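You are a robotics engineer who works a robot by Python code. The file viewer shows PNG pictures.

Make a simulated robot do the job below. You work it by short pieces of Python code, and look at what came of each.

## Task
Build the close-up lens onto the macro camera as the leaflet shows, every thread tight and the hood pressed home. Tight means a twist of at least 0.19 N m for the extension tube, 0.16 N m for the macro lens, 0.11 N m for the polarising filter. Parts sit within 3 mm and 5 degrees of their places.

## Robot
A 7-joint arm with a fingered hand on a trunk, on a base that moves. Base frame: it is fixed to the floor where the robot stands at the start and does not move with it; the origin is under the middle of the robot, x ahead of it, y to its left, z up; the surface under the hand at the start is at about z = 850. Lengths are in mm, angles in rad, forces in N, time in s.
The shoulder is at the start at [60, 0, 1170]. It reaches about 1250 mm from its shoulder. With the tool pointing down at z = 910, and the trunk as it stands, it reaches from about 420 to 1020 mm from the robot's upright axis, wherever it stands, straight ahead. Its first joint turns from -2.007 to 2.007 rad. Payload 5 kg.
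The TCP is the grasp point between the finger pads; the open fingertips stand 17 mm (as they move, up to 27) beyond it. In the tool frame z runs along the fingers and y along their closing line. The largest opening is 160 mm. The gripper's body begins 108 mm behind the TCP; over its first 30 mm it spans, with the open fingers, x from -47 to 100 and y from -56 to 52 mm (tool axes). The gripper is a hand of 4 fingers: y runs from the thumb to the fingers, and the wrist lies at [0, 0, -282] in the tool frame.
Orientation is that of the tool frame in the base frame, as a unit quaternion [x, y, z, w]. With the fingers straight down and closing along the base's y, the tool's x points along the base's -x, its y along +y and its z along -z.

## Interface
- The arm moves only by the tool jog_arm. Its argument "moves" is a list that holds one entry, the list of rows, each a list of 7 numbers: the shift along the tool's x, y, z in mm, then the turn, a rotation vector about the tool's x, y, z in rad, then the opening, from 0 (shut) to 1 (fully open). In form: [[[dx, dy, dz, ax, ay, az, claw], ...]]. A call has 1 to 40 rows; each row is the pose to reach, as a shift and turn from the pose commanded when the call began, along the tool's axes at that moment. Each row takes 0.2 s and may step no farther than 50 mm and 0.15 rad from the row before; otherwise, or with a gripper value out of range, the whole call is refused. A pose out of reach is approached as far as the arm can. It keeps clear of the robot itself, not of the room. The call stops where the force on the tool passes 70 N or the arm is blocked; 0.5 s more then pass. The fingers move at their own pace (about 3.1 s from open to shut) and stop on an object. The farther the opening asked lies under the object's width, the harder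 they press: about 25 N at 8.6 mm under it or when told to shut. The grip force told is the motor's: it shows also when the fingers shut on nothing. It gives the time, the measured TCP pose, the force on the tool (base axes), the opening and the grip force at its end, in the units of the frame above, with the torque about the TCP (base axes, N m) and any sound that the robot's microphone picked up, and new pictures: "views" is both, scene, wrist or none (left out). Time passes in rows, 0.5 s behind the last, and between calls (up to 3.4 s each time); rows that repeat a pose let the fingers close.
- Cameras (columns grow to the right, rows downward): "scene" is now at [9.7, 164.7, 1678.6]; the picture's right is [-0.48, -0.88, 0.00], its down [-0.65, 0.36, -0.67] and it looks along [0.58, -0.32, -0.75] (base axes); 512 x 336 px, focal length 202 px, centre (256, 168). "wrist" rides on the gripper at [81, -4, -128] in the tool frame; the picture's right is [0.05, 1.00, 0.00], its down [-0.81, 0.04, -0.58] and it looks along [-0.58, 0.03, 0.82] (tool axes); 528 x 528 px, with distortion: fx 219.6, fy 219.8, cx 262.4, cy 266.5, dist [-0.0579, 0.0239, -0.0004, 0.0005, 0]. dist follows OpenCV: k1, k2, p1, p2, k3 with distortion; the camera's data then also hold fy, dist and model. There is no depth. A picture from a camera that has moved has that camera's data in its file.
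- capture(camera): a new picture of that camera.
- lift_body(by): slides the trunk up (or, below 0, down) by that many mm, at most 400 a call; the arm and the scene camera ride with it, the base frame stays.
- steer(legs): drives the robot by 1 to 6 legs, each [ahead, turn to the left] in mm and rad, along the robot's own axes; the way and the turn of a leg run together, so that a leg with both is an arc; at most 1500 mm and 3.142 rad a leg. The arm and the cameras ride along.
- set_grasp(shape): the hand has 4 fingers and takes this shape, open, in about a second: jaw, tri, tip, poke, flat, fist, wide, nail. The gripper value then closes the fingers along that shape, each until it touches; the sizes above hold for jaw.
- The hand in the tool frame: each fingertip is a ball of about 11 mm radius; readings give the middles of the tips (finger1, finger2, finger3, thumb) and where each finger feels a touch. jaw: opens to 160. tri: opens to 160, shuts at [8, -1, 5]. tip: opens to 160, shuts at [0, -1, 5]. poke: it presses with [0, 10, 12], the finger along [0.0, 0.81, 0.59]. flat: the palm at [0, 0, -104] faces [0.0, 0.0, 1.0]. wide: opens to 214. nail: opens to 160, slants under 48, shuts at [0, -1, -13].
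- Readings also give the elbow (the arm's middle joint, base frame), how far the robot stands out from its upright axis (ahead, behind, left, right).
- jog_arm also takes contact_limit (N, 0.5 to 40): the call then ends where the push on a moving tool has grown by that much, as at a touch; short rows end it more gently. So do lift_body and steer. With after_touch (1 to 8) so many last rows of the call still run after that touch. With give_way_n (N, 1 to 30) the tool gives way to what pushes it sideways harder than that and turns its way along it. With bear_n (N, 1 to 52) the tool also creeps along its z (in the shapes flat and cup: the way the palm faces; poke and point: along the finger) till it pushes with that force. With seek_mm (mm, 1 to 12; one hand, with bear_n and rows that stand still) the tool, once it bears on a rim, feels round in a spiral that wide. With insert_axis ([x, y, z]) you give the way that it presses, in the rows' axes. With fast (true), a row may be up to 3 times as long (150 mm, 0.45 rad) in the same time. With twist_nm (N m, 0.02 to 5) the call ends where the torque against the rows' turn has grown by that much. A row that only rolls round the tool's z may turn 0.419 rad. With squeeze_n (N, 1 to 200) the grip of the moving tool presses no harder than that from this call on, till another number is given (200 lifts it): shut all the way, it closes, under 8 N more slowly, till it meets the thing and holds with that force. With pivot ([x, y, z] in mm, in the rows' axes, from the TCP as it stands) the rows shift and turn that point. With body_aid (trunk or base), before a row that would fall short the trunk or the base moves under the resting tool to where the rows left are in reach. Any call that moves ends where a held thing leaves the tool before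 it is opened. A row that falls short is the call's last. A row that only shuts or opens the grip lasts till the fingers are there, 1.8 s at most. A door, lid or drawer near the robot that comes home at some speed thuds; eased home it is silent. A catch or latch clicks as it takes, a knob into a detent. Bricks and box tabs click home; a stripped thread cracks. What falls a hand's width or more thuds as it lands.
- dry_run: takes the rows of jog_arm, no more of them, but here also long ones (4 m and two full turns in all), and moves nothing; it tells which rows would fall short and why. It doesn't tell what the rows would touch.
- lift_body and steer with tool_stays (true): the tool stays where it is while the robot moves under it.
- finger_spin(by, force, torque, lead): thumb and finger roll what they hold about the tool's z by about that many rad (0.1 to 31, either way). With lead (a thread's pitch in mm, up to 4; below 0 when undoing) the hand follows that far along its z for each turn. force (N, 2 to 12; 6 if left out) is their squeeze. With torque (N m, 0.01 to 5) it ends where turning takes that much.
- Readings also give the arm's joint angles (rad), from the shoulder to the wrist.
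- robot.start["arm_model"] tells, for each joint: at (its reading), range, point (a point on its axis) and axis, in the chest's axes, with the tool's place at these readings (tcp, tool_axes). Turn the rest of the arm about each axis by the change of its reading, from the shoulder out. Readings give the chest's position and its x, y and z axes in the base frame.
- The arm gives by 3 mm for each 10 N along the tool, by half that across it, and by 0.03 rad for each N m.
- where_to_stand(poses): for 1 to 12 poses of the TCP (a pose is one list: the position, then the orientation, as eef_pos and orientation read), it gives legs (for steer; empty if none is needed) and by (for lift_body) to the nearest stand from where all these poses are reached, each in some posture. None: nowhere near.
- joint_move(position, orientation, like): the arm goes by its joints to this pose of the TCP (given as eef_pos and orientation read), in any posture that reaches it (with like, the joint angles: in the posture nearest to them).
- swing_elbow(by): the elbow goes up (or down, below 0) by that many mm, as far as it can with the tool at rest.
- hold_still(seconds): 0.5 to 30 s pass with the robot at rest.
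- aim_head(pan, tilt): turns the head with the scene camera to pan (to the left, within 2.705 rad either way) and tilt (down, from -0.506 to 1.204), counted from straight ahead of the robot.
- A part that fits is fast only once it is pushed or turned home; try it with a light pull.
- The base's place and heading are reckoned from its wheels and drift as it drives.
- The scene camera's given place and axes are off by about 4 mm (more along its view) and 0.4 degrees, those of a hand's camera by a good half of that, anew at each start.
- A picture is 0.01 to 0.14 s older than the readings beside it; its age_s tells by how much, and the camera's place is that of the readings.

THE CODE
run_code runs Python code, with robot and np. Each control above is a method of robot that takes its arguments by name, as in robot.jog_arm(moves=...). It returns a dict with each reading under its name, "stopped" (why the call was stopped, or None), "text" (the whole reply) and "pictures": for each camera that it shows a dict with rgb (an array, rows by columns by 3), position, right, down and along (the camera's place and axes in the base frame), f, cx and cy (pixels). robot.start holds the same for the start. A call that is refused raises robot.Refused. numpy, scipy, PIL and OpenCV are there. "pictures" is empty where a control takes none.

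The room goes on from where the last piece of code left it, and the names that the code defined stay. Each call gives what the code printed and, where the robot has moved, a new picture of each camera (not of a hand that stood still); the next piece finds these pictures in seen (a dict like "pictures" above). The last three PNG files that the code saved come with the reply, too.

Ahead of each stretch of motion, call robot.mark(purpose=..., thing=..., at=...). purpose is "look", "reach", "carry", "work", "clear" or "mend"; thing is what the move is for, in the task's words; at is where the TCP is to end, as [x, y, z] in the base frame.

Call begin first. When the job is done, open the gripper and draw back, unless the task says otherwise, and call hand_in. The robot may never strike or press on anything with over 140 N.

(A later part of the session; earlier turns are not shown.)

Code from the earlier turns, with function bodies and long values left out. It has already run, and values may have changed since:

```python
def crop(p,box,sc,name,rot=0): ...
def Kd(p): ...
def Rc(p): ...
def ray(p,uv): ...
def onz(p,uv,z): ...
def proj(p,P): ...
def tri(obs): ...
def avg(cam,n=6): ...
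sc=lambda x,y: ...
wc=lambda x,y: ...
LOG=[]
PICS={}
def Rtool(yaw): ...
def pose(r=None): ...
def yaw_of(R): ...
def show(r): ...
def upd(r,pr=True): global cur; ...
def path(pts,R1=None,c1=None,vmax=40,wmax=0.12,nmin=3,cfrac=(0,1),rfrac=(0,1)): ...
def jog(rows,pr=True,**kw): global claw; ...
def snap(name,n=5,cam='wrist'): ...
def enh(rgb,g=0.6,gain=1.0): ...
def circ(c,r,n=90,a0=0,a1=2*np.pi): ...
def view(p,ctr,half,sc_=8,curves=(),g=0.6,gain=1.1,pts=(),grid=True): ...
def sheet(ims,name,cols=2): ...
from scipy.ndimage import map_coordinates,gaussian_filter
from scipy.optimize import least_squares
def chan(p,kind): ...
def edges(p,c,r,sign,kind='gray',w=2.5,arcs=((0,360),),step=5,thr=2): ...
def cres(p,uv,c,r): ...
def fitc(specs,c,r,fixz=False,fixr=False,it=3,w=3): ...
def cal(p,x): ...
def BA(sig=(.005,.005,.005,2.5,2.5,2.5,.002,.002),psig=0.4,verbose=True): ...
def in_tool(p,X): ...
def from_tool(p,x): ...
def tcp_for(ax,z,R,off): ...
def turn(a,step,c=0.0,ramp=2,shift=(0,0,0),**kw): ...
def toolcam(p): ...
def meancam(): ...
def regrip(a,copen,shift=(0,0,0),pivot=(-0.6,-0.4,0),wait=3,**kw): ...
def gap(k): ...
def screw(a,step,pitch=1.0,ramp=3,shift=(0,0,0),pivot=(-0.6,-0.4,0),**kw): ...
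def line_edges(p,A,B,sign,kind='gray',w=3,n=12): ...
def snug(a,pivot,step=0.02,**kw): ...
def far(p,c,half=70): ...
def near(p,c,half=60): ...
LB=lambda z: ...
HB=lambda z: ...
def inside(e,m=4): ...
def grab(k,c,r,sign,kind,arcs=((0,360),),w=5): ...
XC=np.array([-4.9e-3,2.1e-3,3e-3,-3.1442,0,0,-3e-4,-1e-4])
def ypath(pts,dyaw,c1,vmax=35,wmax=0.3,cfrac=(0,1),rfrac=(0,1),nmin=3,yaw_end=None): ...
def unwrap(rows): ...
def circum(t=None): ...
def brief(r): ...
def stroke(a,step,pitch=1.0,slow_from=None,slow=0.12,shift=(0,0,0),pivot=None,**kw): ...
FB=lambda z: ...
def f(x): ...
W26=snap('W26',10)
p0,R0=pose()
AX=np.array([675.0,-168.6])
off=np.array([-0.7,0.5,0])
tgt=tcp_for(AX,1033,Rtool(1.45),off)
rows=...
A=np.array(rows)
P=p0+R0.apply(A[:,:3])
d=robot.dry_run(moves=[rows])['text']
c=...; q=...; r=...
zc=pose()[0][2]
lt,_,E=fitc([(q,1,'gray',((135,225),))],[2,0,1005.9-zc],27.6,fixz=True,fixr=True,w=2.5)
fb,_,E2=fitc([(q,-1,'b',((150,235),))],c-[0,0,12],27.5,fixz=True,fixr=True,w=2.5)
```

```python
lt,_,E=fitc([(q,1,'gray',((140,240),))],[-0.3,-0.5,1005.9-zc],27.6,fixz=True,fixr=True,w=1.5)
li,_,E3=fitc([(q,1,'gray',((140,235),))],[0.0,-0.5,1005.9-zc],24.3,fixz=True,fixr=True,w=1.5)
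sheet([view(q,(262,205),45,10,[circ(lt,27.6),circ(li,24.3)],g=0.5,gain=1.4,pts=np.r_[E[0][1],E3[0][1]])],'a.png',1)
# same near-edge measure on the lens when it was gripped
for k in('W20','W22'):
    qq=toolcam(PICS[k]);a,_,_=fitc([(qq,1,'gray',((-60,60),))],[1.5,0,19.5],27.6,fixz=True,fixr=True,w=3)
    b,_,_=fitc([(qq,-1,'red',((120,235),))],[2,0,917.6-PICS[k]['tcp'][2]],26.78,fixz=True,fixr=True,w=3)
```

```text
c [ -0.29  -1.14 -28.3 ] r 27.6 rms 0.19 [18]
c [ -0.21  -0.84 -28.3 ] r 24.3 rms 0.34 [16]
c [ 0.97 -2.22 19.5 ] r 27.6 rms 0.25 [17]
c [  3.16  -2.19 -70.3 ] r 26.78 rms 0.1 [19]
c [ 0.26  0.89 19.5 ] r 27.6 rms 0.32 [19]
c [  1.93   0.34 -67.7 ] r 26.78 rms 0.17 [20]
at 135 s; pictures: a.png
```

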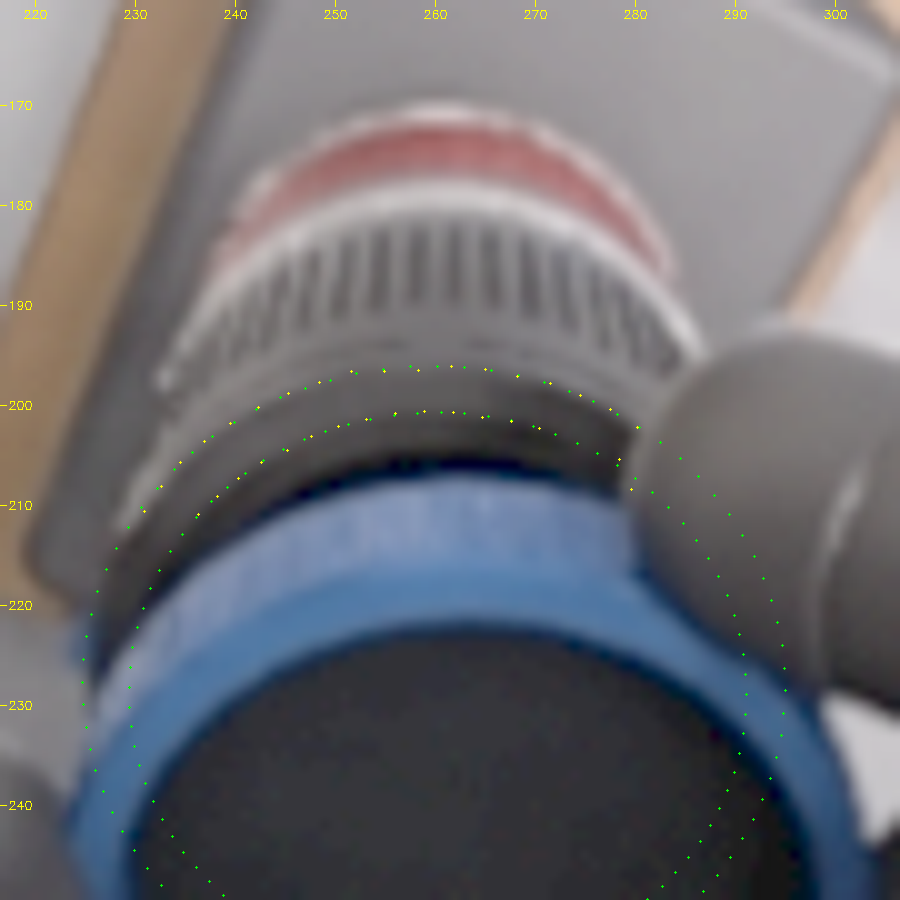

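```python
rows=[[0.6*min(1,i/2),-2.1*min(1,i/2),z,0,0,0,0] for i,z in enumerate([2,4.5,7,9,10.5,12,13.5,15,16.5,18,19.5],1)]
jog(rows,contact_limit=3)
W28=snap('W28',12);q=toolcam(W28)
c,r,E=fitc([(q,1,'b')],c,23.85,fixr=True,w=3);print(circum())
sheet([view(q,(262,235),65,7,[circ(c,r)],g=0.6),view(q,(262,205),45,10,g=0.6)],'a.png',2)
```

```text
t: 137.4
eef_pos: [675.7, -170.4, 1016.6]
orientation: [-0.662, 0.749, -0.001, 0.001]
ft_force: [-1.5, -0.7, -1.7]
moment: [0.07, 0.04, -0.01]
width: 40.7
gripper_force: 9.4
shape: jaw
fingertips: [[30.2, 20.2, 6.4], [0.1, 36.8, 6.3], [-29.9, 21.0, 6.3], [-0.2, -36.6, 4.8]]
touch: [[23.2, 16.2, 6.1], [-0.1, 28.6, 7.0], [-24.2, 16.3, 5.9], [-0.7, -26.8, 3.8]]
joint angles: [0.798, 0.595, 0.702, 1.84, -0.487, 0.883, -2.883]
elbow: [293.6, -201.9, 1561.9]
joints allow a turn about the tool's z of: [6.283, -0.524]
trunk travel left (down, up): [-522.0, 468.0]
robot x, y, heading: [-0.8, 3.2, 0.0]
stands out: [763.0, 310.0, 350.0, 350.0]
chest position: [-0.6, -0.0, 1167.8]
chest axes: [[1.0, 0.0, -0.0001], [0.0, 1.0, 0.0001], [0.0001, -0.0001, 1.0]]
head pan, tilt: [-0.504, 0.841]
stopped in row 10: the force on the tool changed by as much as was asked; the commanded pose now lies on the row's line, as far along as the tool got
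c [0.47 1.14 3.43] r 23.85 rms 0.18 [58]
[-0.12560209 -0.10460733]
at 137 s; pictures: scene, wrist, a.png
```

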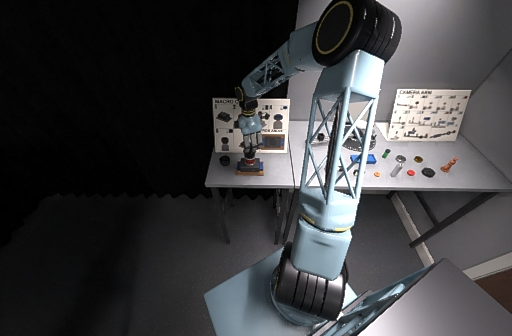

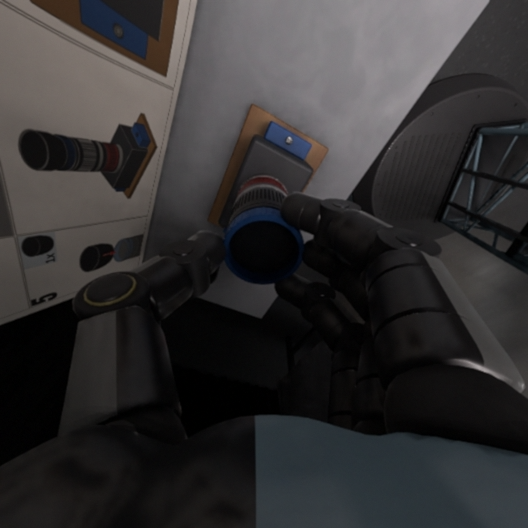

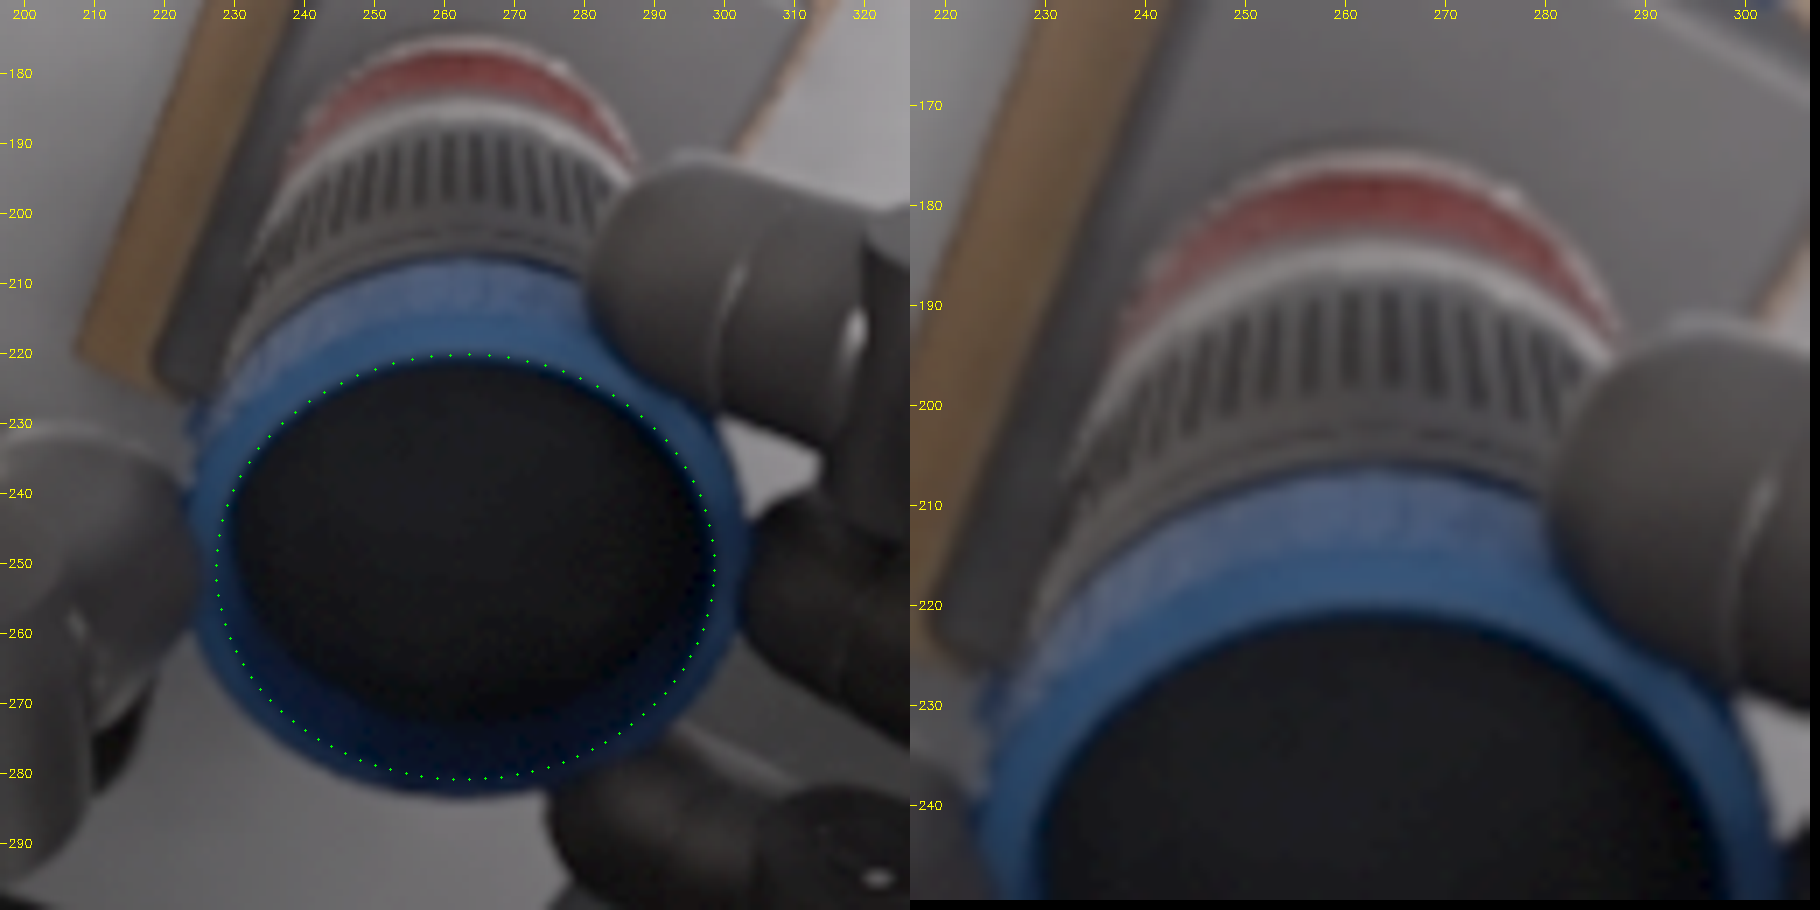

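```python
robot.mark(purpose='work',thing='polarising filter',at=[675.5,-169.5,1014.5])
turn(6.4,0.25,ramp=3,shift=(-0.3,0,0),bear_n=2.5,twist_nm=0.1,pivot=[-0.3,0.1,0],squeeze_n=9)
W29=snap('W29',12);q=toolcam(W29)
c,r,E=fitc([(q,1,'b')],c,23.85,fixr=True,w=3);print(circum())
sheet([view(toolcam(W28),(262,205),45,10,g=0.6),view(q,(262,205),45,10,g=0.6)],'a.png',2)
```

```text
t: 144.3
eef_pos: [675.4, -170.3, 1016.8]
orientation: [-0.617, 0.787, 0.0, 0.0]
ft_force: [0.0, -0.6, 3.4]
moment: [-0.01, 0.02, 0.01]
width: 40.0
gripper_force: 8.8
shape: jaw
fingertips: [[29.8, 19.0, 6.1], [0.1, 36.8, 6.3], [-29.9, 21.0, 6.3], [-0.2, -36.6, 4.8]]
touch: [[24.4, 15.9, 6.2], [0.6, 27.8, 6.0], [-25.3, 16.3, 6.2], [0.4, -26.3, 3.7]]
joint angles: [-0.339, 0.641, -0.817, 1.841, 0.583, 0.916, 2.634]
elbow: [373.1, 77.7, 1548.3]
joints allow a turn about the tool's z of: [0.698, -6.283]
trunk travel left (down, up): [-522.0, 468.0]
robot x, y, heading: [-0.8, 3.2, 0.0]
stands out: [763.0, 310.0, 350.0, 350.0]
chest position: [-0.8, 0.1, 1167.9]
chest axes: [[1.0, 0.0, 0.0], [0.0, 1.0, 0.0], [0.0, 0.0, 1.0]]
head pan, tilt: [-0.504, 0.841]
turned 0.118 dz 0.2 yaw 1.33
c [0.41 0.85 3.58] r 23.85 rms 0.18 [58]
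[-0.73403111 -0.41832854]
at 144 s; pictures: scene, wrist, a.png
```

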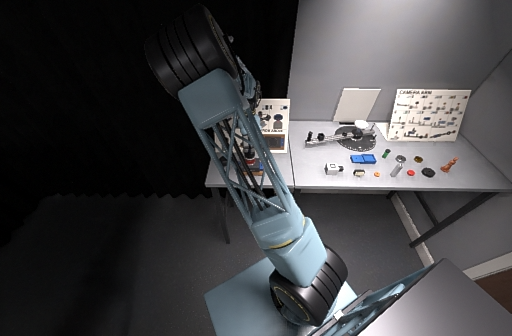

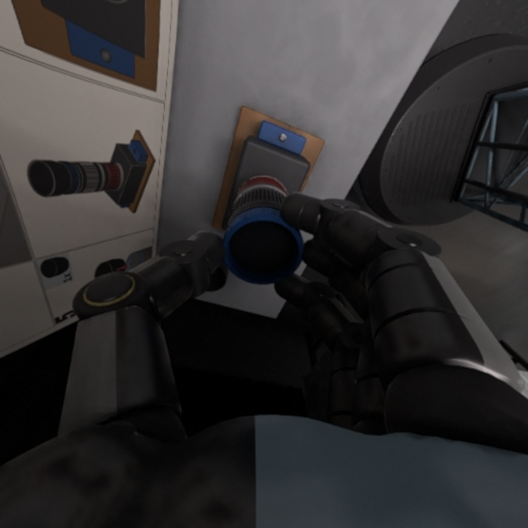

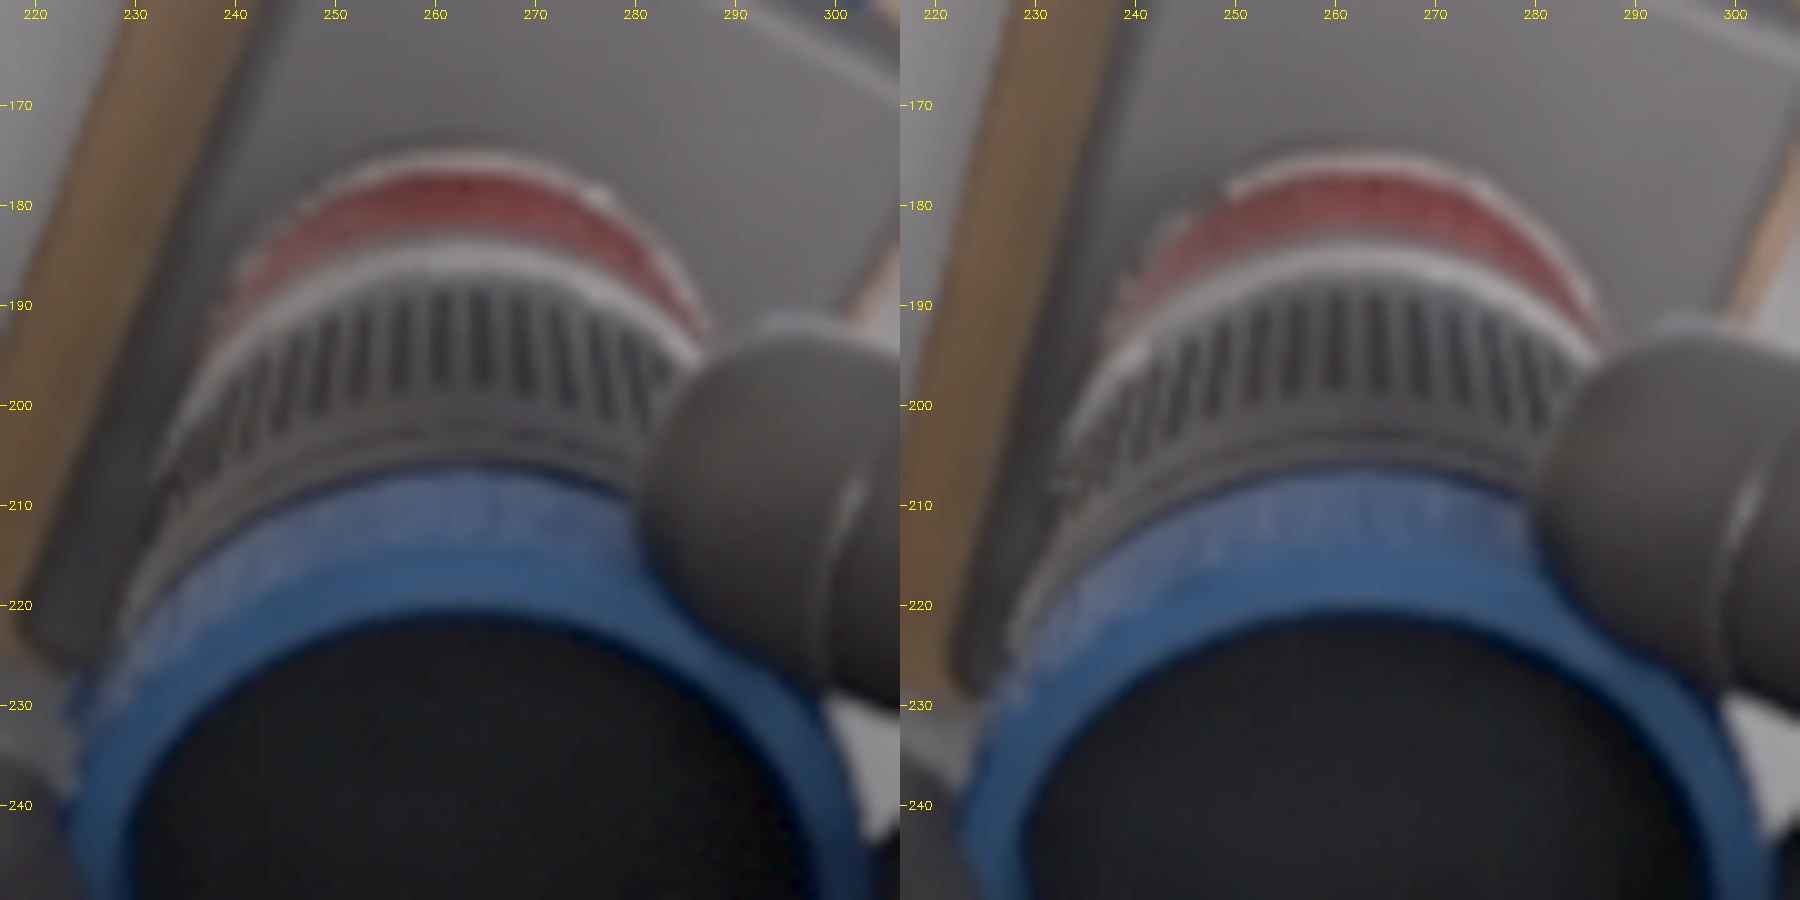

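```python
def prof(k):
    g=chan(PICS[k],'gray')[198:211,258:268].mean(1);b=chan(PICS[k],'blue')[198:211,258:268].mean(1);print(k,g.round(0),b.round(0))
prof('W28');prof('W29')
brief(regrip(6.45,0.40,shift=(0,0.3,1.0),pivot=(-0.3,0,0),wait=6,squeeze_n=9,pr=False))
pv=np.r_[circum()*0.7,0];print(pv)
stroke(6.55,0.28,pitch=0.75,slow_from=5.6,slow=0.12,pivot=pv,twist_nm=0.1)
W30=snap('W30',12);q=toolcam(W30);prof('W30')
sheet([view(q,(262,205),45,10,g=0.6)],'a.png',1)
```

```text
W28 [24. 26. 27. 27. 25. 25. 27. 23. 19. 29. 41. 44. 43.] [-1. -1. -0. -0. -0. -0.  0.  3.  9. 19. 28. 32. 34.]
W29 [24. 27. 30. 30. 27. 22. 28. 28. 24. 32. 43. 46. 45.] [-0.  0.  0.  1.  0.  0.  1.  4. 10. 21. 30. 35. 36.]
t 152.3 pos [675.3, -169.6, 1017.0] F [0.0, -0.3, 0.7] M [-0.04, -0.03, 0.0] grip 8.9 ctr [ 0.3 -1.9] j7 -2.909 | None ["joints allow a turn about the tool's z of: [6.283, -0.524]"]
[ 0.21264836 -1.34753866  0.        ]
t 158.8 pos [674.9, -169.4, 1017.6] F [-0.5, -0.4, -0.1] M [-0.01, 0.04, 0.0] grip 9.3 ctr [ 0.7 -2.7] j7 2.726 | None ["joints allow a turn about the tool's z of: [0.698, -6.283]"]
rows 30 turned (mod 2pi if stopped) 6.549 yaw 1.233
W30 [31. 33. 32. 29. 30. 31. 30. 31. 42. 47. 48. 47. 47.] [-1. -1. -1. -0. -0.  1.  7. 16. 26. 33. 36. 37. 38.]
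at 159 s; pictures: scene, wrist, a.png
```

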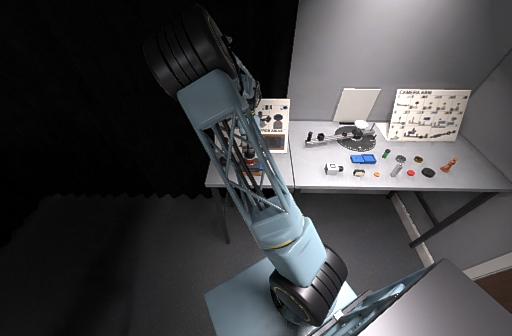

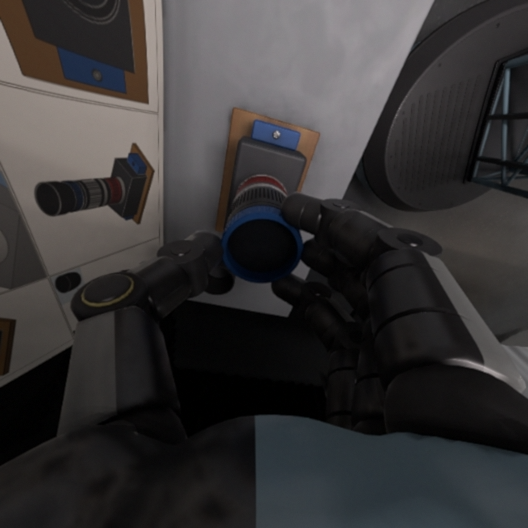

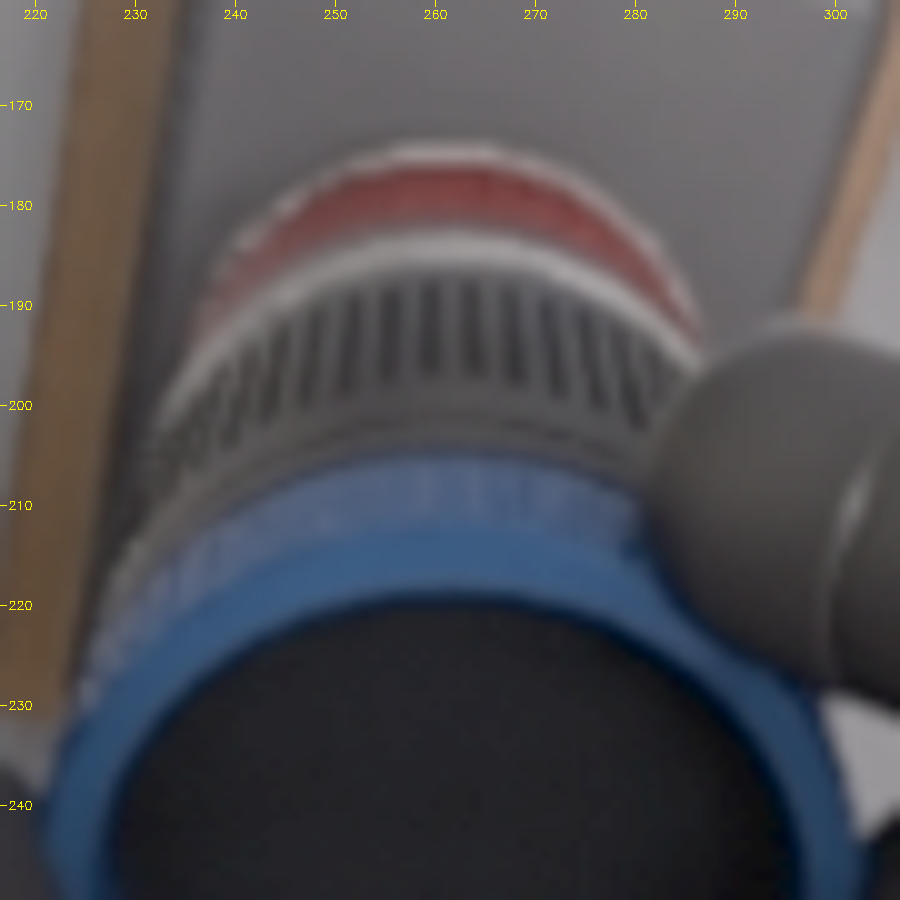

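```python
brief(regrip(6.1,0.40,shift=(0.8,0,-1.2),pivot=(0,-1,0),wait=6,squeeze_n=9,pr=False))
pv=np.r_[circum()*0.7,0];print(pv)
stroke(6.4,0.2,pitch=0.75,slow_from=5.5,slow=0.14,pivot=pv,twist_nm=0.1)
W31=snap('W31',12);q=toolcam(W31);prof('W31')
sheet([view(q,(262,205),45,10,g=0.6)],'a.png',1)
```

```text
t 166.7 pos [676.2, -168.8, 1014.7] F [0.4, -0.5, 0.0] M [0.03, 0.01, -0.04] grip 9.1 ctr [1.2 1.4] j7 -2.525 | None ["joints allow a turn about the tool's z of: [6.283, -1.047]"]
[0.87221309 0.95465887 0.        ]
t 173.7 pos [676.9, -167.6, 1013.4] F [0.5, -1.5, 0.2] M [-0.06, 0.0, -0.14] grip 8.4 ctr [1.1 1. ] j7 2.538 | stopped in row 33: the torque grew by the amount asked; the commanded pose is now the measured one ["joints allow a turn about the tool's z of: [0.873, -6.283]"]
rows 36 turned (mod 2pi if stopped) 5.869 yaw 1.469
W31 [26. 28. 28. 26. 22. 28. 29. 31. 39. 44. 45. 45. 44.] [-0.  0. -0. -0. -0.  1.  6. 14. 23. 29. 32. 33. 35.]
at 174 s; pictures: scene, wrist, a.png
```

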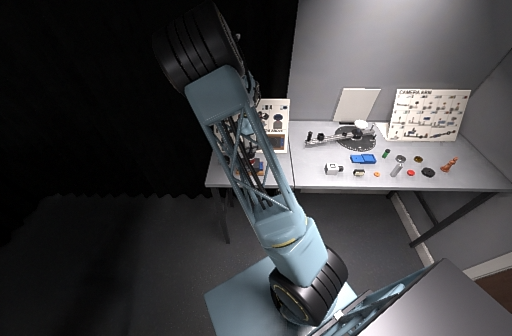

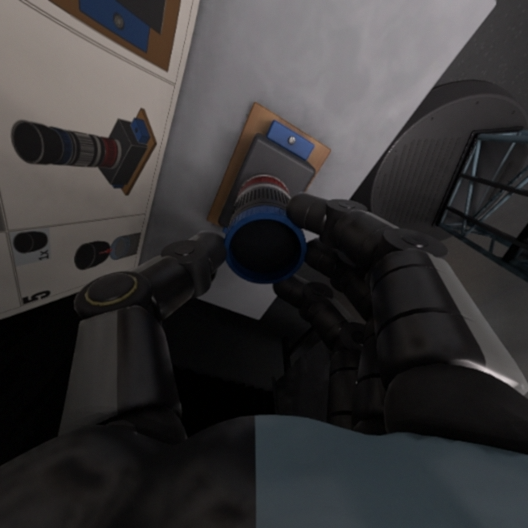

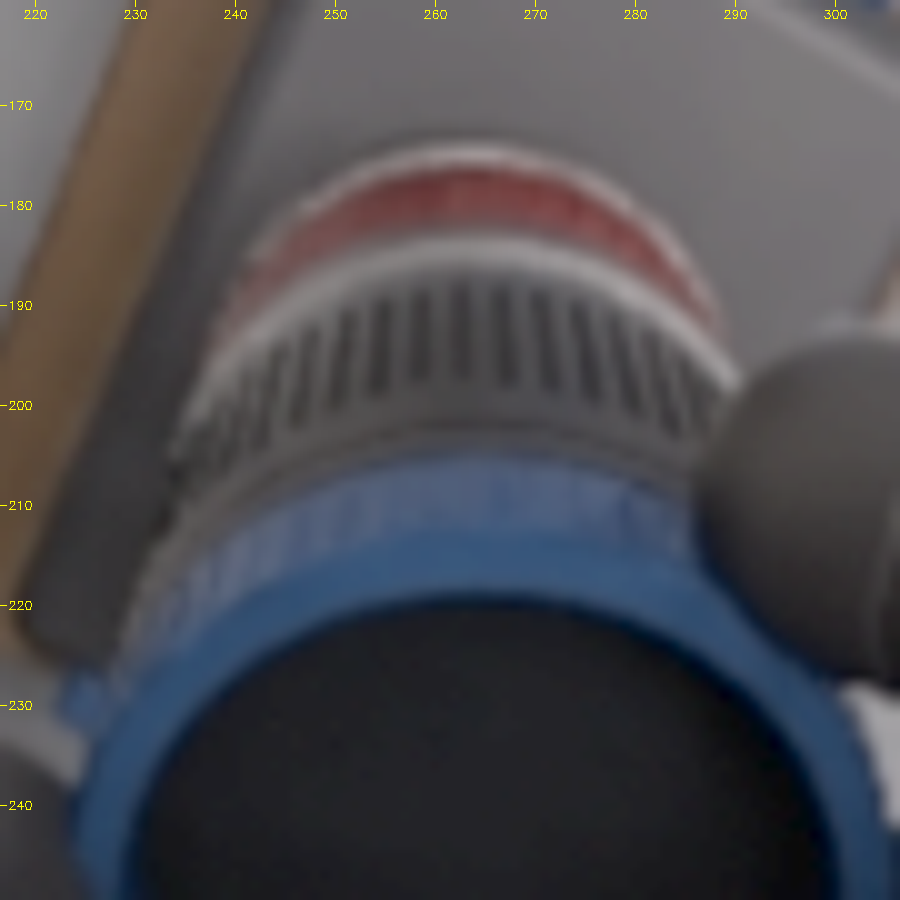

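```python
r=snug(0.09,(1.0,1.0,0),twist_nm=0.45,squeeze_n=12)
W32=snap('W32',12);q=toolcam(W32)
sheet([view(toolcam(W31),(262,205),45,10,g=0.6),view(q,(262,205),45,10,g=0.6)],'a.png',2)
```

```text
asked 0.09 turned 0.081 M [0.06, 0.02, 0.18] F [1.9, 1.8, 0.0] pos [677.1, -168.7, 1013.7] grip 12.1 [[30.2, 22.7, 5.6], [-0.5, 37.5, 5.6], [-29.9, 19.8, 6.1], [0.4, -35.3, 3.6]] None []
at 175 s; pictures: scene, wrist, a.png
```

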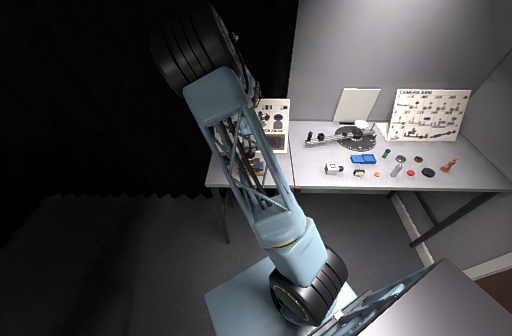

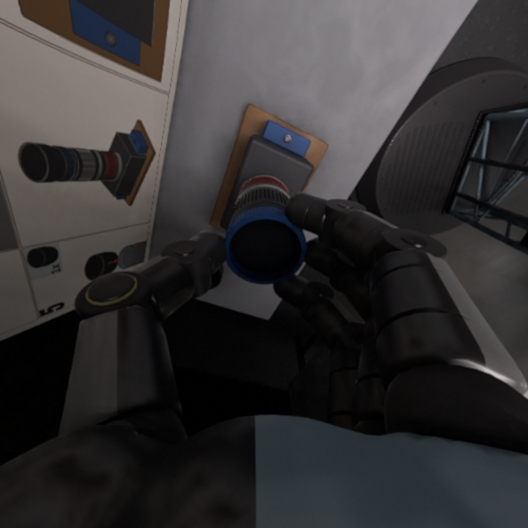

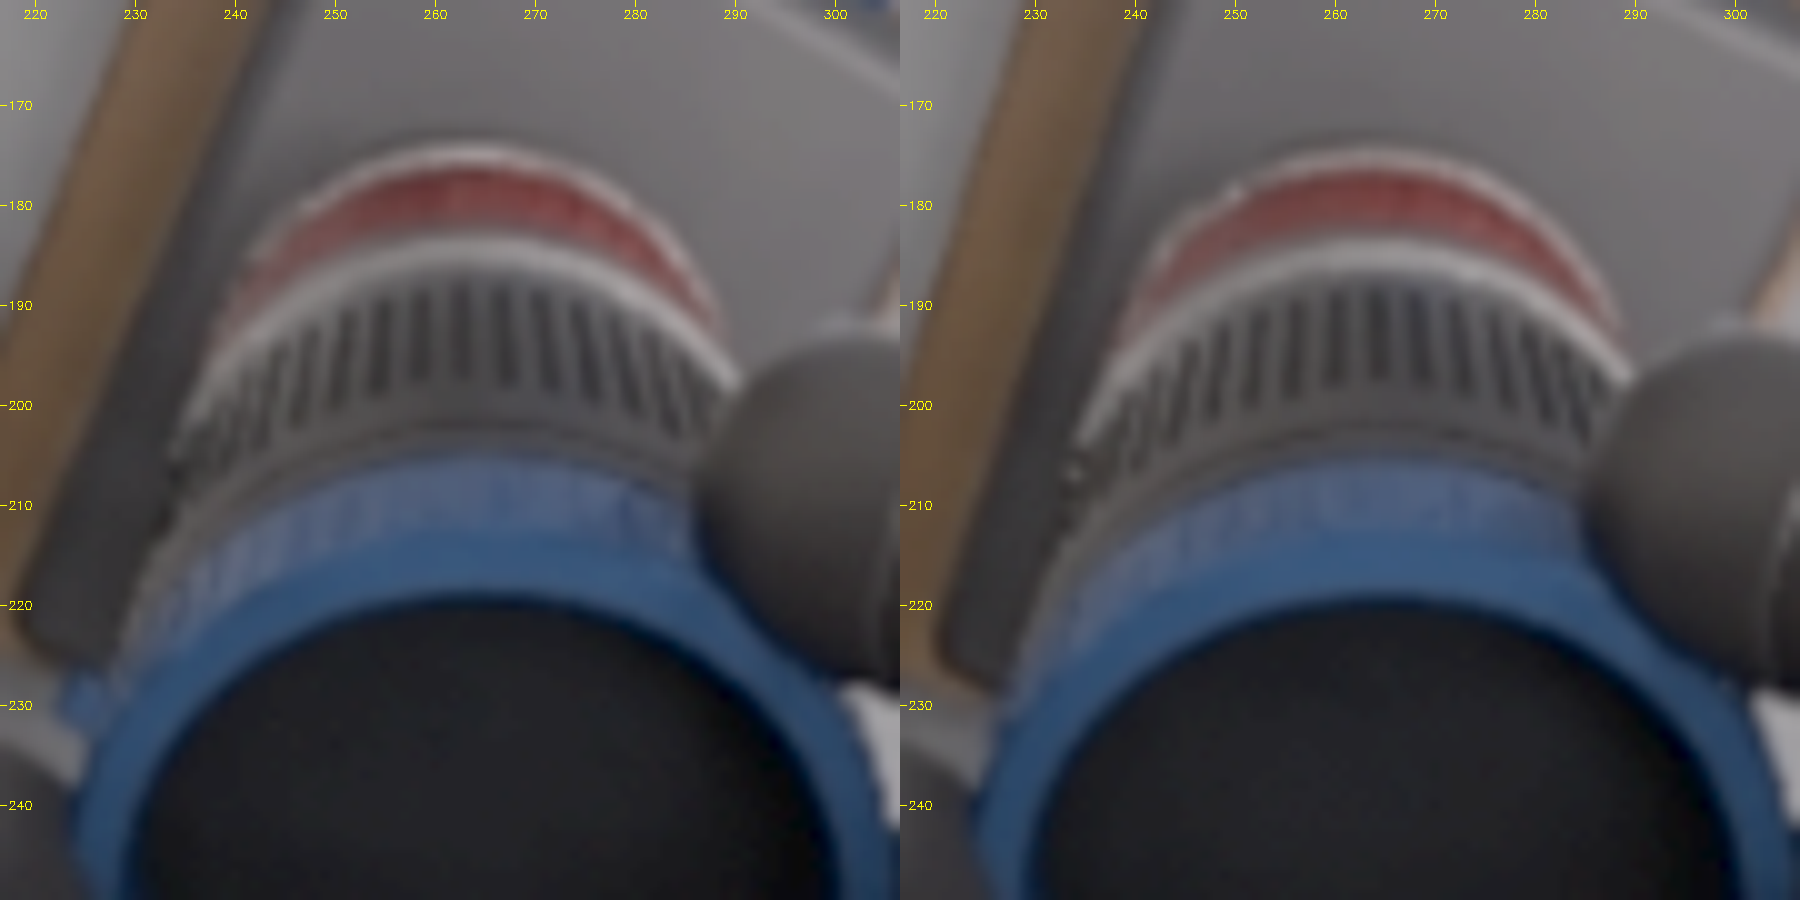

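```python
def ribs(k,N=None):
    p=PICS[k];q=toolcam(p);zc=p['tcp'][2];yw=yaw_of(p['R'])
    import io,contextlib
    with contextlib.redirect_stdout(io.StringIO()):
        cb,_,_=fitc([(q,-1,'red',((130,230),))],[1,0,917.6-zc],26.78,fixz=True,fixr=True,w=3)
    # lateral centre from the symmetry of the bright band
    a=np.radians(np.arange(150,210,0.25));I=chan(q,'gray')
    v=0
    for z in (968,972,976,980):
        P=np.c_[cb[0]+29*np.cos(a),cb[1]+29*np.sin(a),np.full(len(a),z-zc)];uv=proj(q,P)
        v=v+map_coordinates(I,[uv[:,1],uv[:,0]],order=3)
    v=v-gaussian_filter(v,20);w=np.hanning(len(a))
    Ns=np.arange(40,80);amp=[abs((v*w*np.exp(-1j*n*a)).sum()) for n in Ns]
    n=N or Ns[np.argmax(amp)];ph=np.angle((v*w*np.exp(-1j*n*(a+yw))).sum())
    return n,round(ph/n,4),cb[:2].round(2),round(yw,3)
for k in('W22','W27','W28','W29','W30','W31','W32'):print(k,ribs(k),ribs(k,56)[1],ribs(k,60)[1])
```

```text
W22 (np.int64(60), np.float64(-0.0348), array([1.93, 0.35]), np.float64(1.687)) -0.0273 -0.0348
W27 (np.int64(59), np.float64(0.041), array([ 0.86, -0.76]), np.float64(1.448)) -0.0477 -0.0362
W28 (np.int64(60), np.float64(-0.035), array([1.53, 1.21]), np.float64(1.448)) -0.0467 -0.035
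W29 (np.int64(59), np.float64(0.0527), array([1.66, 0.91]), np.float64(1.33)) -0.0425 -0.0224
W30 (np.int64(59), np.float64(-0.0444), array([ 1.13, -0.06]), np.float64(1.233)) -0.0371 -0.0118
W31 (np.int64(59), np.float64(0.0379), array([0.27, 2.26]), np.float64(1.469)) -0.0507 -0.0394
W32 (np.int64(59), np.float64(-0.049), array([0.67, 2.13]), np.float64(1.388)) -0.034 -0.0188
at 175 s; pictures: none, as the robot has not moved
```

```python
r=snug(0.04,(1.0,1.0,0),twist_nm=0.15,squeeze_n=13)
W33=snap('W33',8)
C={k:cal(p,XC) for k,p in PICS.items()}
obs={k:grab(k,[778,-66,892],29,1,'gray',far(C[k],[778,-66],75),w=5)[1] for k in('W1','W3','W8','W13','W14')}
o=least_squares(lambda x:np.concatenate([cres(C[k],e,x[:3],x[3]) for k,e in obs.items()]),[778,-66,892,29],loss='soft_l1');print(o.x,np.std(o.fun))
ch=o.x[:3];rh=o.x[3]
HB=lambda z:np.array([ch[0],ch[1],z])
sheet([view(C['W8'],(436,155),62,7,[circ(ch,rh),circ(HB(862),27.5),circ(HB(853),23.5)],g=0.5),view(C['W8'],(436,155),62,7,g=0.45,gain=1.4),view(C['W14'],(85,172),62,7,g=0.45,gain=1.4),view(C['W8'],(490,265),48,9,g=0.6)[::-1,::-1]],'a.png',2)
```

```text
asked 0.04 turned 0.036 M [0.09, -0.02, 0.28] F [3.8, 0.7, -0.2] pos [676.9, -168.7, 1013.8] grip 12.8 [[29.5, 21.5, 5.8], [-0.5, 37.5, 5.6], [-29.9, 19.8, 6.1], [0.4, -35.3, 3.6]] None []
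W1 [777.5 -65.4 892. ] 30 0.11
W3 [781.1 -70.4 892. ] 6 0.42
W8 [777.7 -67.6 892. ] 30 0.08
W13 [776.6 -66.9 892. ] 30 0.1
W14 [777.3 -65.2 892. ] 30 0.09
[776.45810291 -67.7209952  894.43082554  28.27009145] 0.7377254357330998
at 176 s; pictures: scene, wrist, a.png
```

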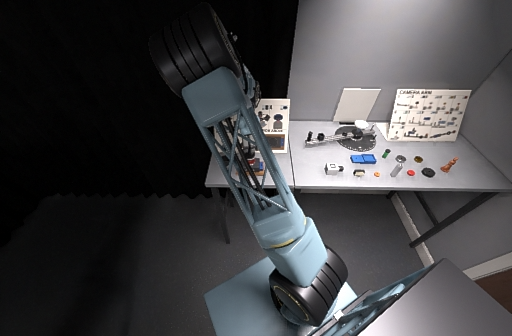

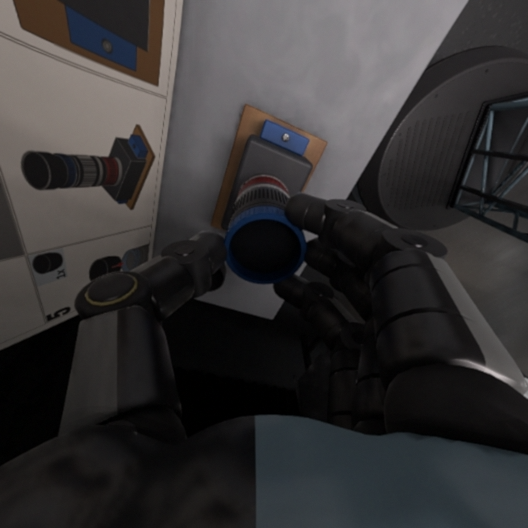

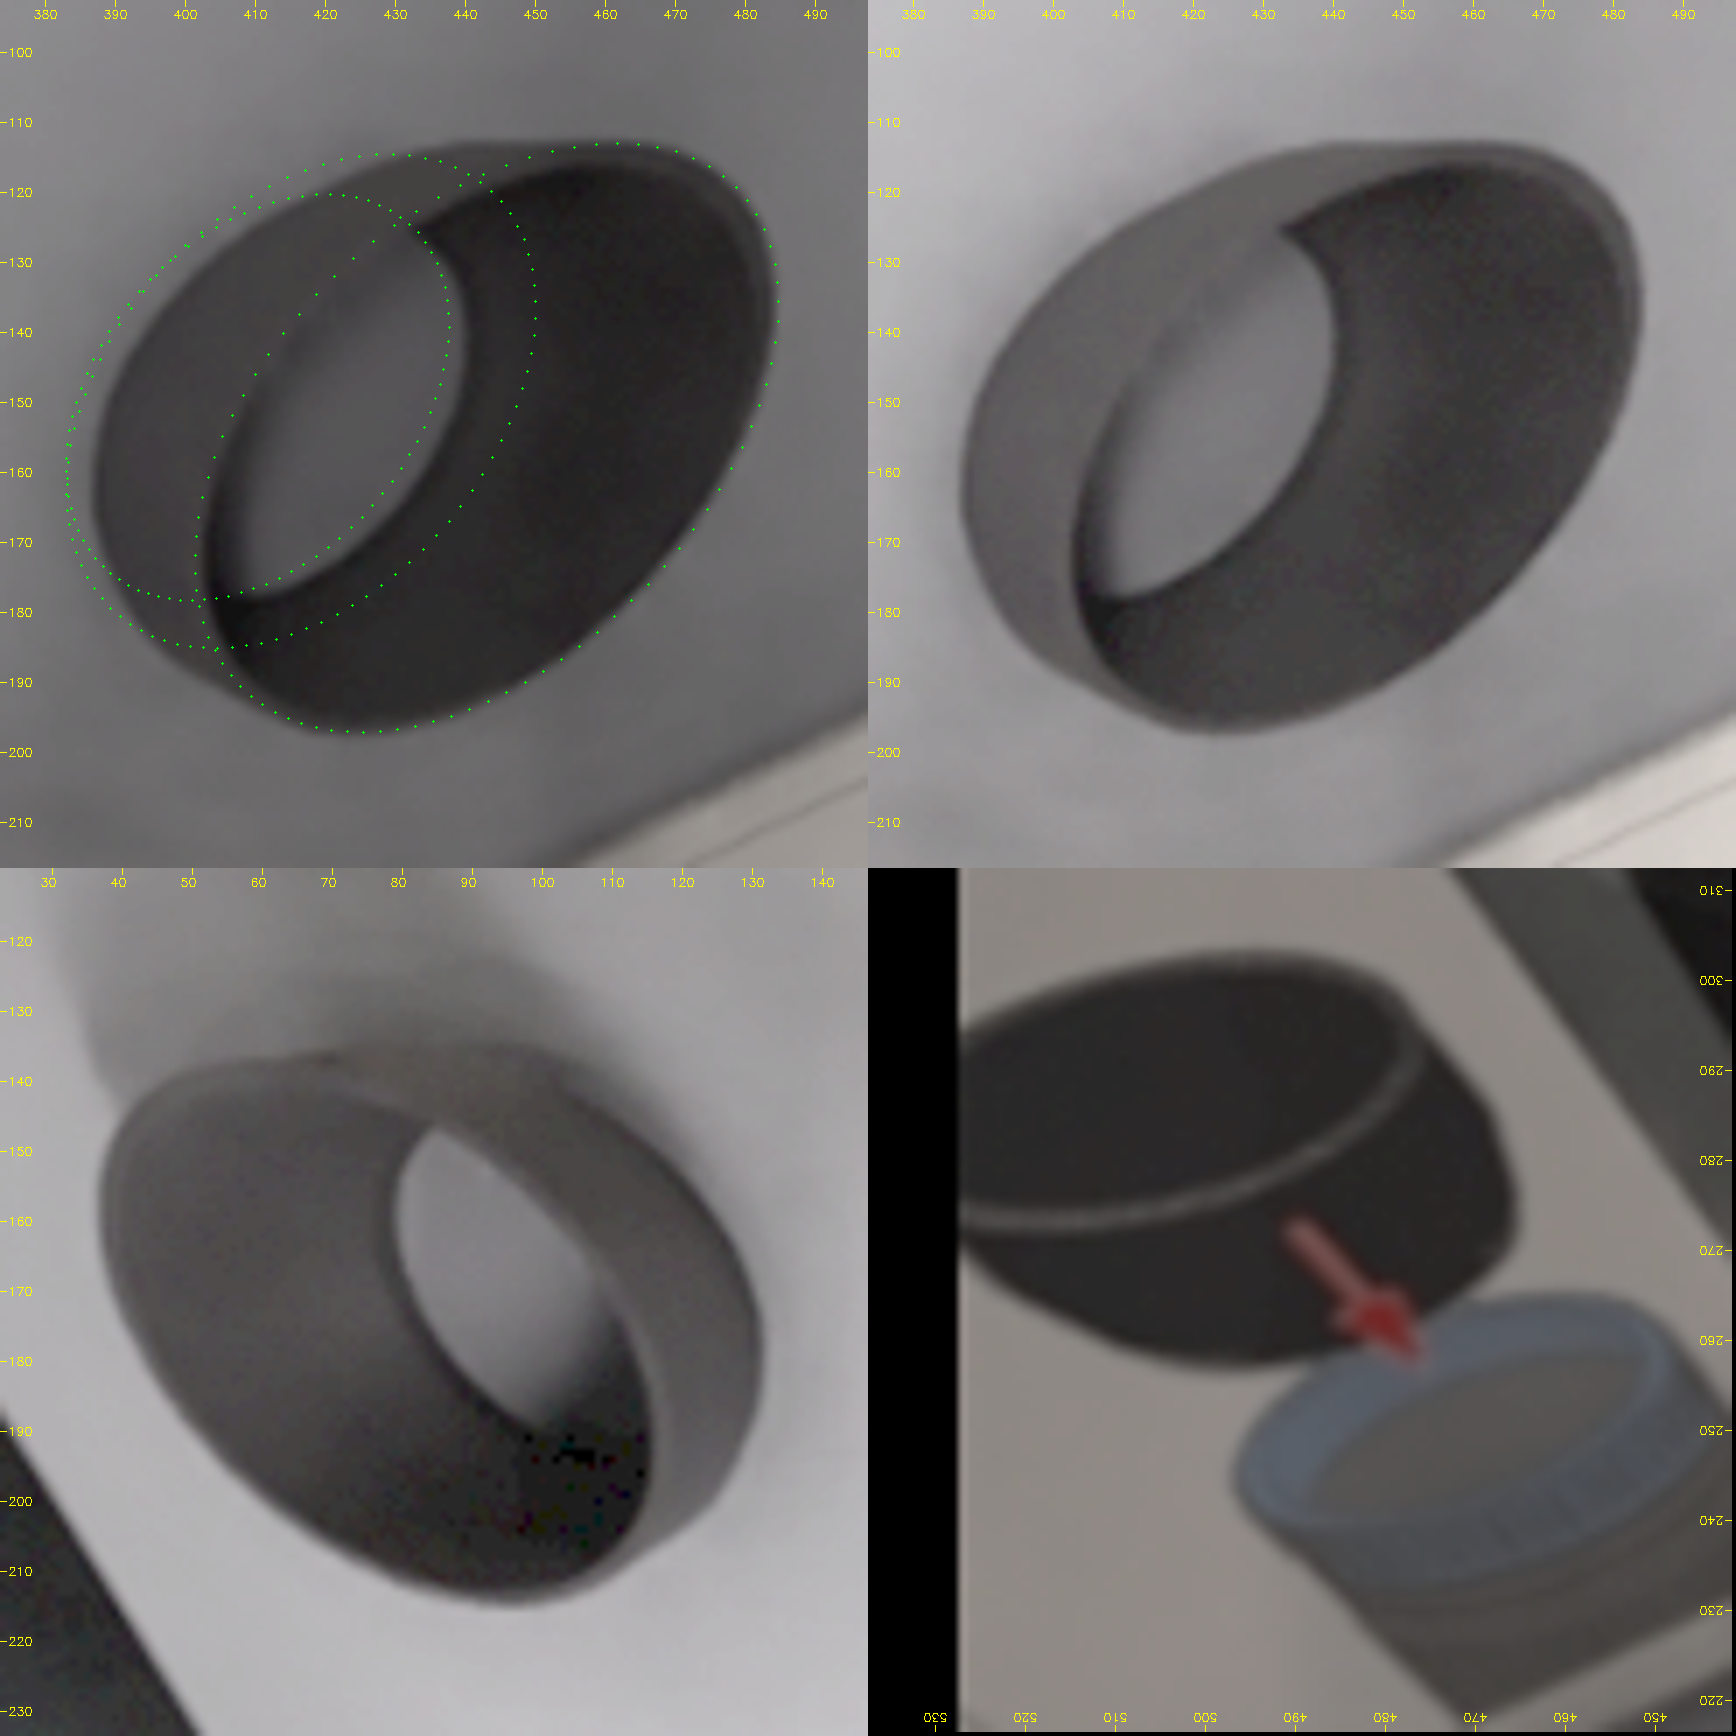

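```python
known=('t:','eef_pos','orientation','ft_force','mean force','moment','width','gripper_force','shape','fingertips','touch','joint','elbow','trunk','robot x','stands','chest','head','stopped')
print('other lines so far:',{l for r in LOG for l in r['text'].split('\n') if not l.startswith(known)})
p0,R0=pose();y0=yaw_of(R0)-2*np.pi
HOOD=np.array([777.3,-66.5]);YH=-2.0
tgt=tcp_for(HOOD,887,Rtool(YH),np.array([-0.7,-1.0,0]))
claw=0.5
rows=unwrap([[0,0,0,0,0,0,0.5]]+ypath([p0+[0,0,58],[*(0.5*(p0[:2]+tgt[:2])),1074],[*tgt[:2],1055],tgt],YH-y0,0.5,vmax=32,wmax=0.34,rfrac=(0,0.75)))
claw=0
A=np.array(rows);P=p0+R0.apply(A[:,:3]);print(len(rows),np.c_[np.linalg.norm(P[:,:2]-AX,axis=1),P[:,2],A[:,5]].round(1).tolist())
d=robot.dry_run(moves=[rows])['text'];print(d)
if d.startswith('every row'):
    robot.mark(purpose='reach',thing='hood',at=[float(x) for x in tgt])
    jog(rows,fast=True)
    W34=snap('W34',12);q=toolcam(W34)
    zt=893-pose()[0][2]
    c,r,E=fitc([(q,1,'gray',((-100,100),))],[2,0,zt],28.7,fixz=True,w=5)
    sheet([view(q,(262,240),60,8,[circ(c,r)],g=0.5,gain=1.3),view(q,(262,240),60,8,g=0.5,gain=1.3)],'a.png',2)
```

```text
other lines so far: set()
19 [[1.9, 1013.8, 0.0], [1.9, 1016.9, -0.0], [1.9, 1025.7, -0.2], [2.0, 1039.4, -0.4], [4.8, 1057.1, -0.6], [20.7, 1070.3, -0.9], [44.9, 1073.0, -1.2], [71.4, 1071.6, -1.5], [99.0, 1067.0, -1.9], [124.7, 1055.6, -2.2], [138.7, 1030.9, -2.4], [143.3, 1003.3, -2.7], [144.9, 976.7, -2.8], [145.5, 952.3, -2.9], [145.5, 930.7, -2.9], [145.5, 912.6, -2.9], [145.5, 898.9, -2.9], [145.5, 890.1, -2.9], [145.5, 887.0, -2.9]]
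every row is in reach
fingertips at the last pose, as now bent (base frame): [[811.0, -49.0, 882.0], [813.0, -83.0, 882.0], [784.0, -103.0, 882.0], [746.0, -52.0, 883.0]]
t: 181.1
eef_pos: [776.5, -65.3, 887.9]
orientation: [0.844, 0.536, -0.001, 0.0]
ft_force: [-0.9, -0.7, 0.0]
moment: [-0.01, -0.04, 0.01]
width: 80.4
gripper_force: 0.1
shape: jaw
fingertips: [[30.1, 50.2, 6.8], [0.5, 51.4, 6.5], [-30.2, 49.8, 6.1], [-0.1, -53.1, 3.5]]
joint angles: [0.035, 0.791, -0.08, 1.635, 0.084, 0.719, 0.284]
elbow: [443.7, -17.2, 1490.5]
joints allow a turn about the tool's z of: [3.316, -4.014]
trunk travel left (down, up): [-522.0, 468.0]
robot x, y, heading: [-0.8, 3.2, 0.0]
stands out: [875.0, 310.0, 350.0, 350.0]
chest position: [-0.7, 0.2, 1167.8]
chest axes: [[1.0, 0.0, -0.0001], [0.0, 1.0, 0.0], [0.0001, 0.0, 1.0]]
head pan, tilt: [-0.504, 0.841]
c [-2.41 -0.    5.1 ] r 28.63 rms 0.1 [34]
at 181 s; pictures: scene, wrist, a.png
```

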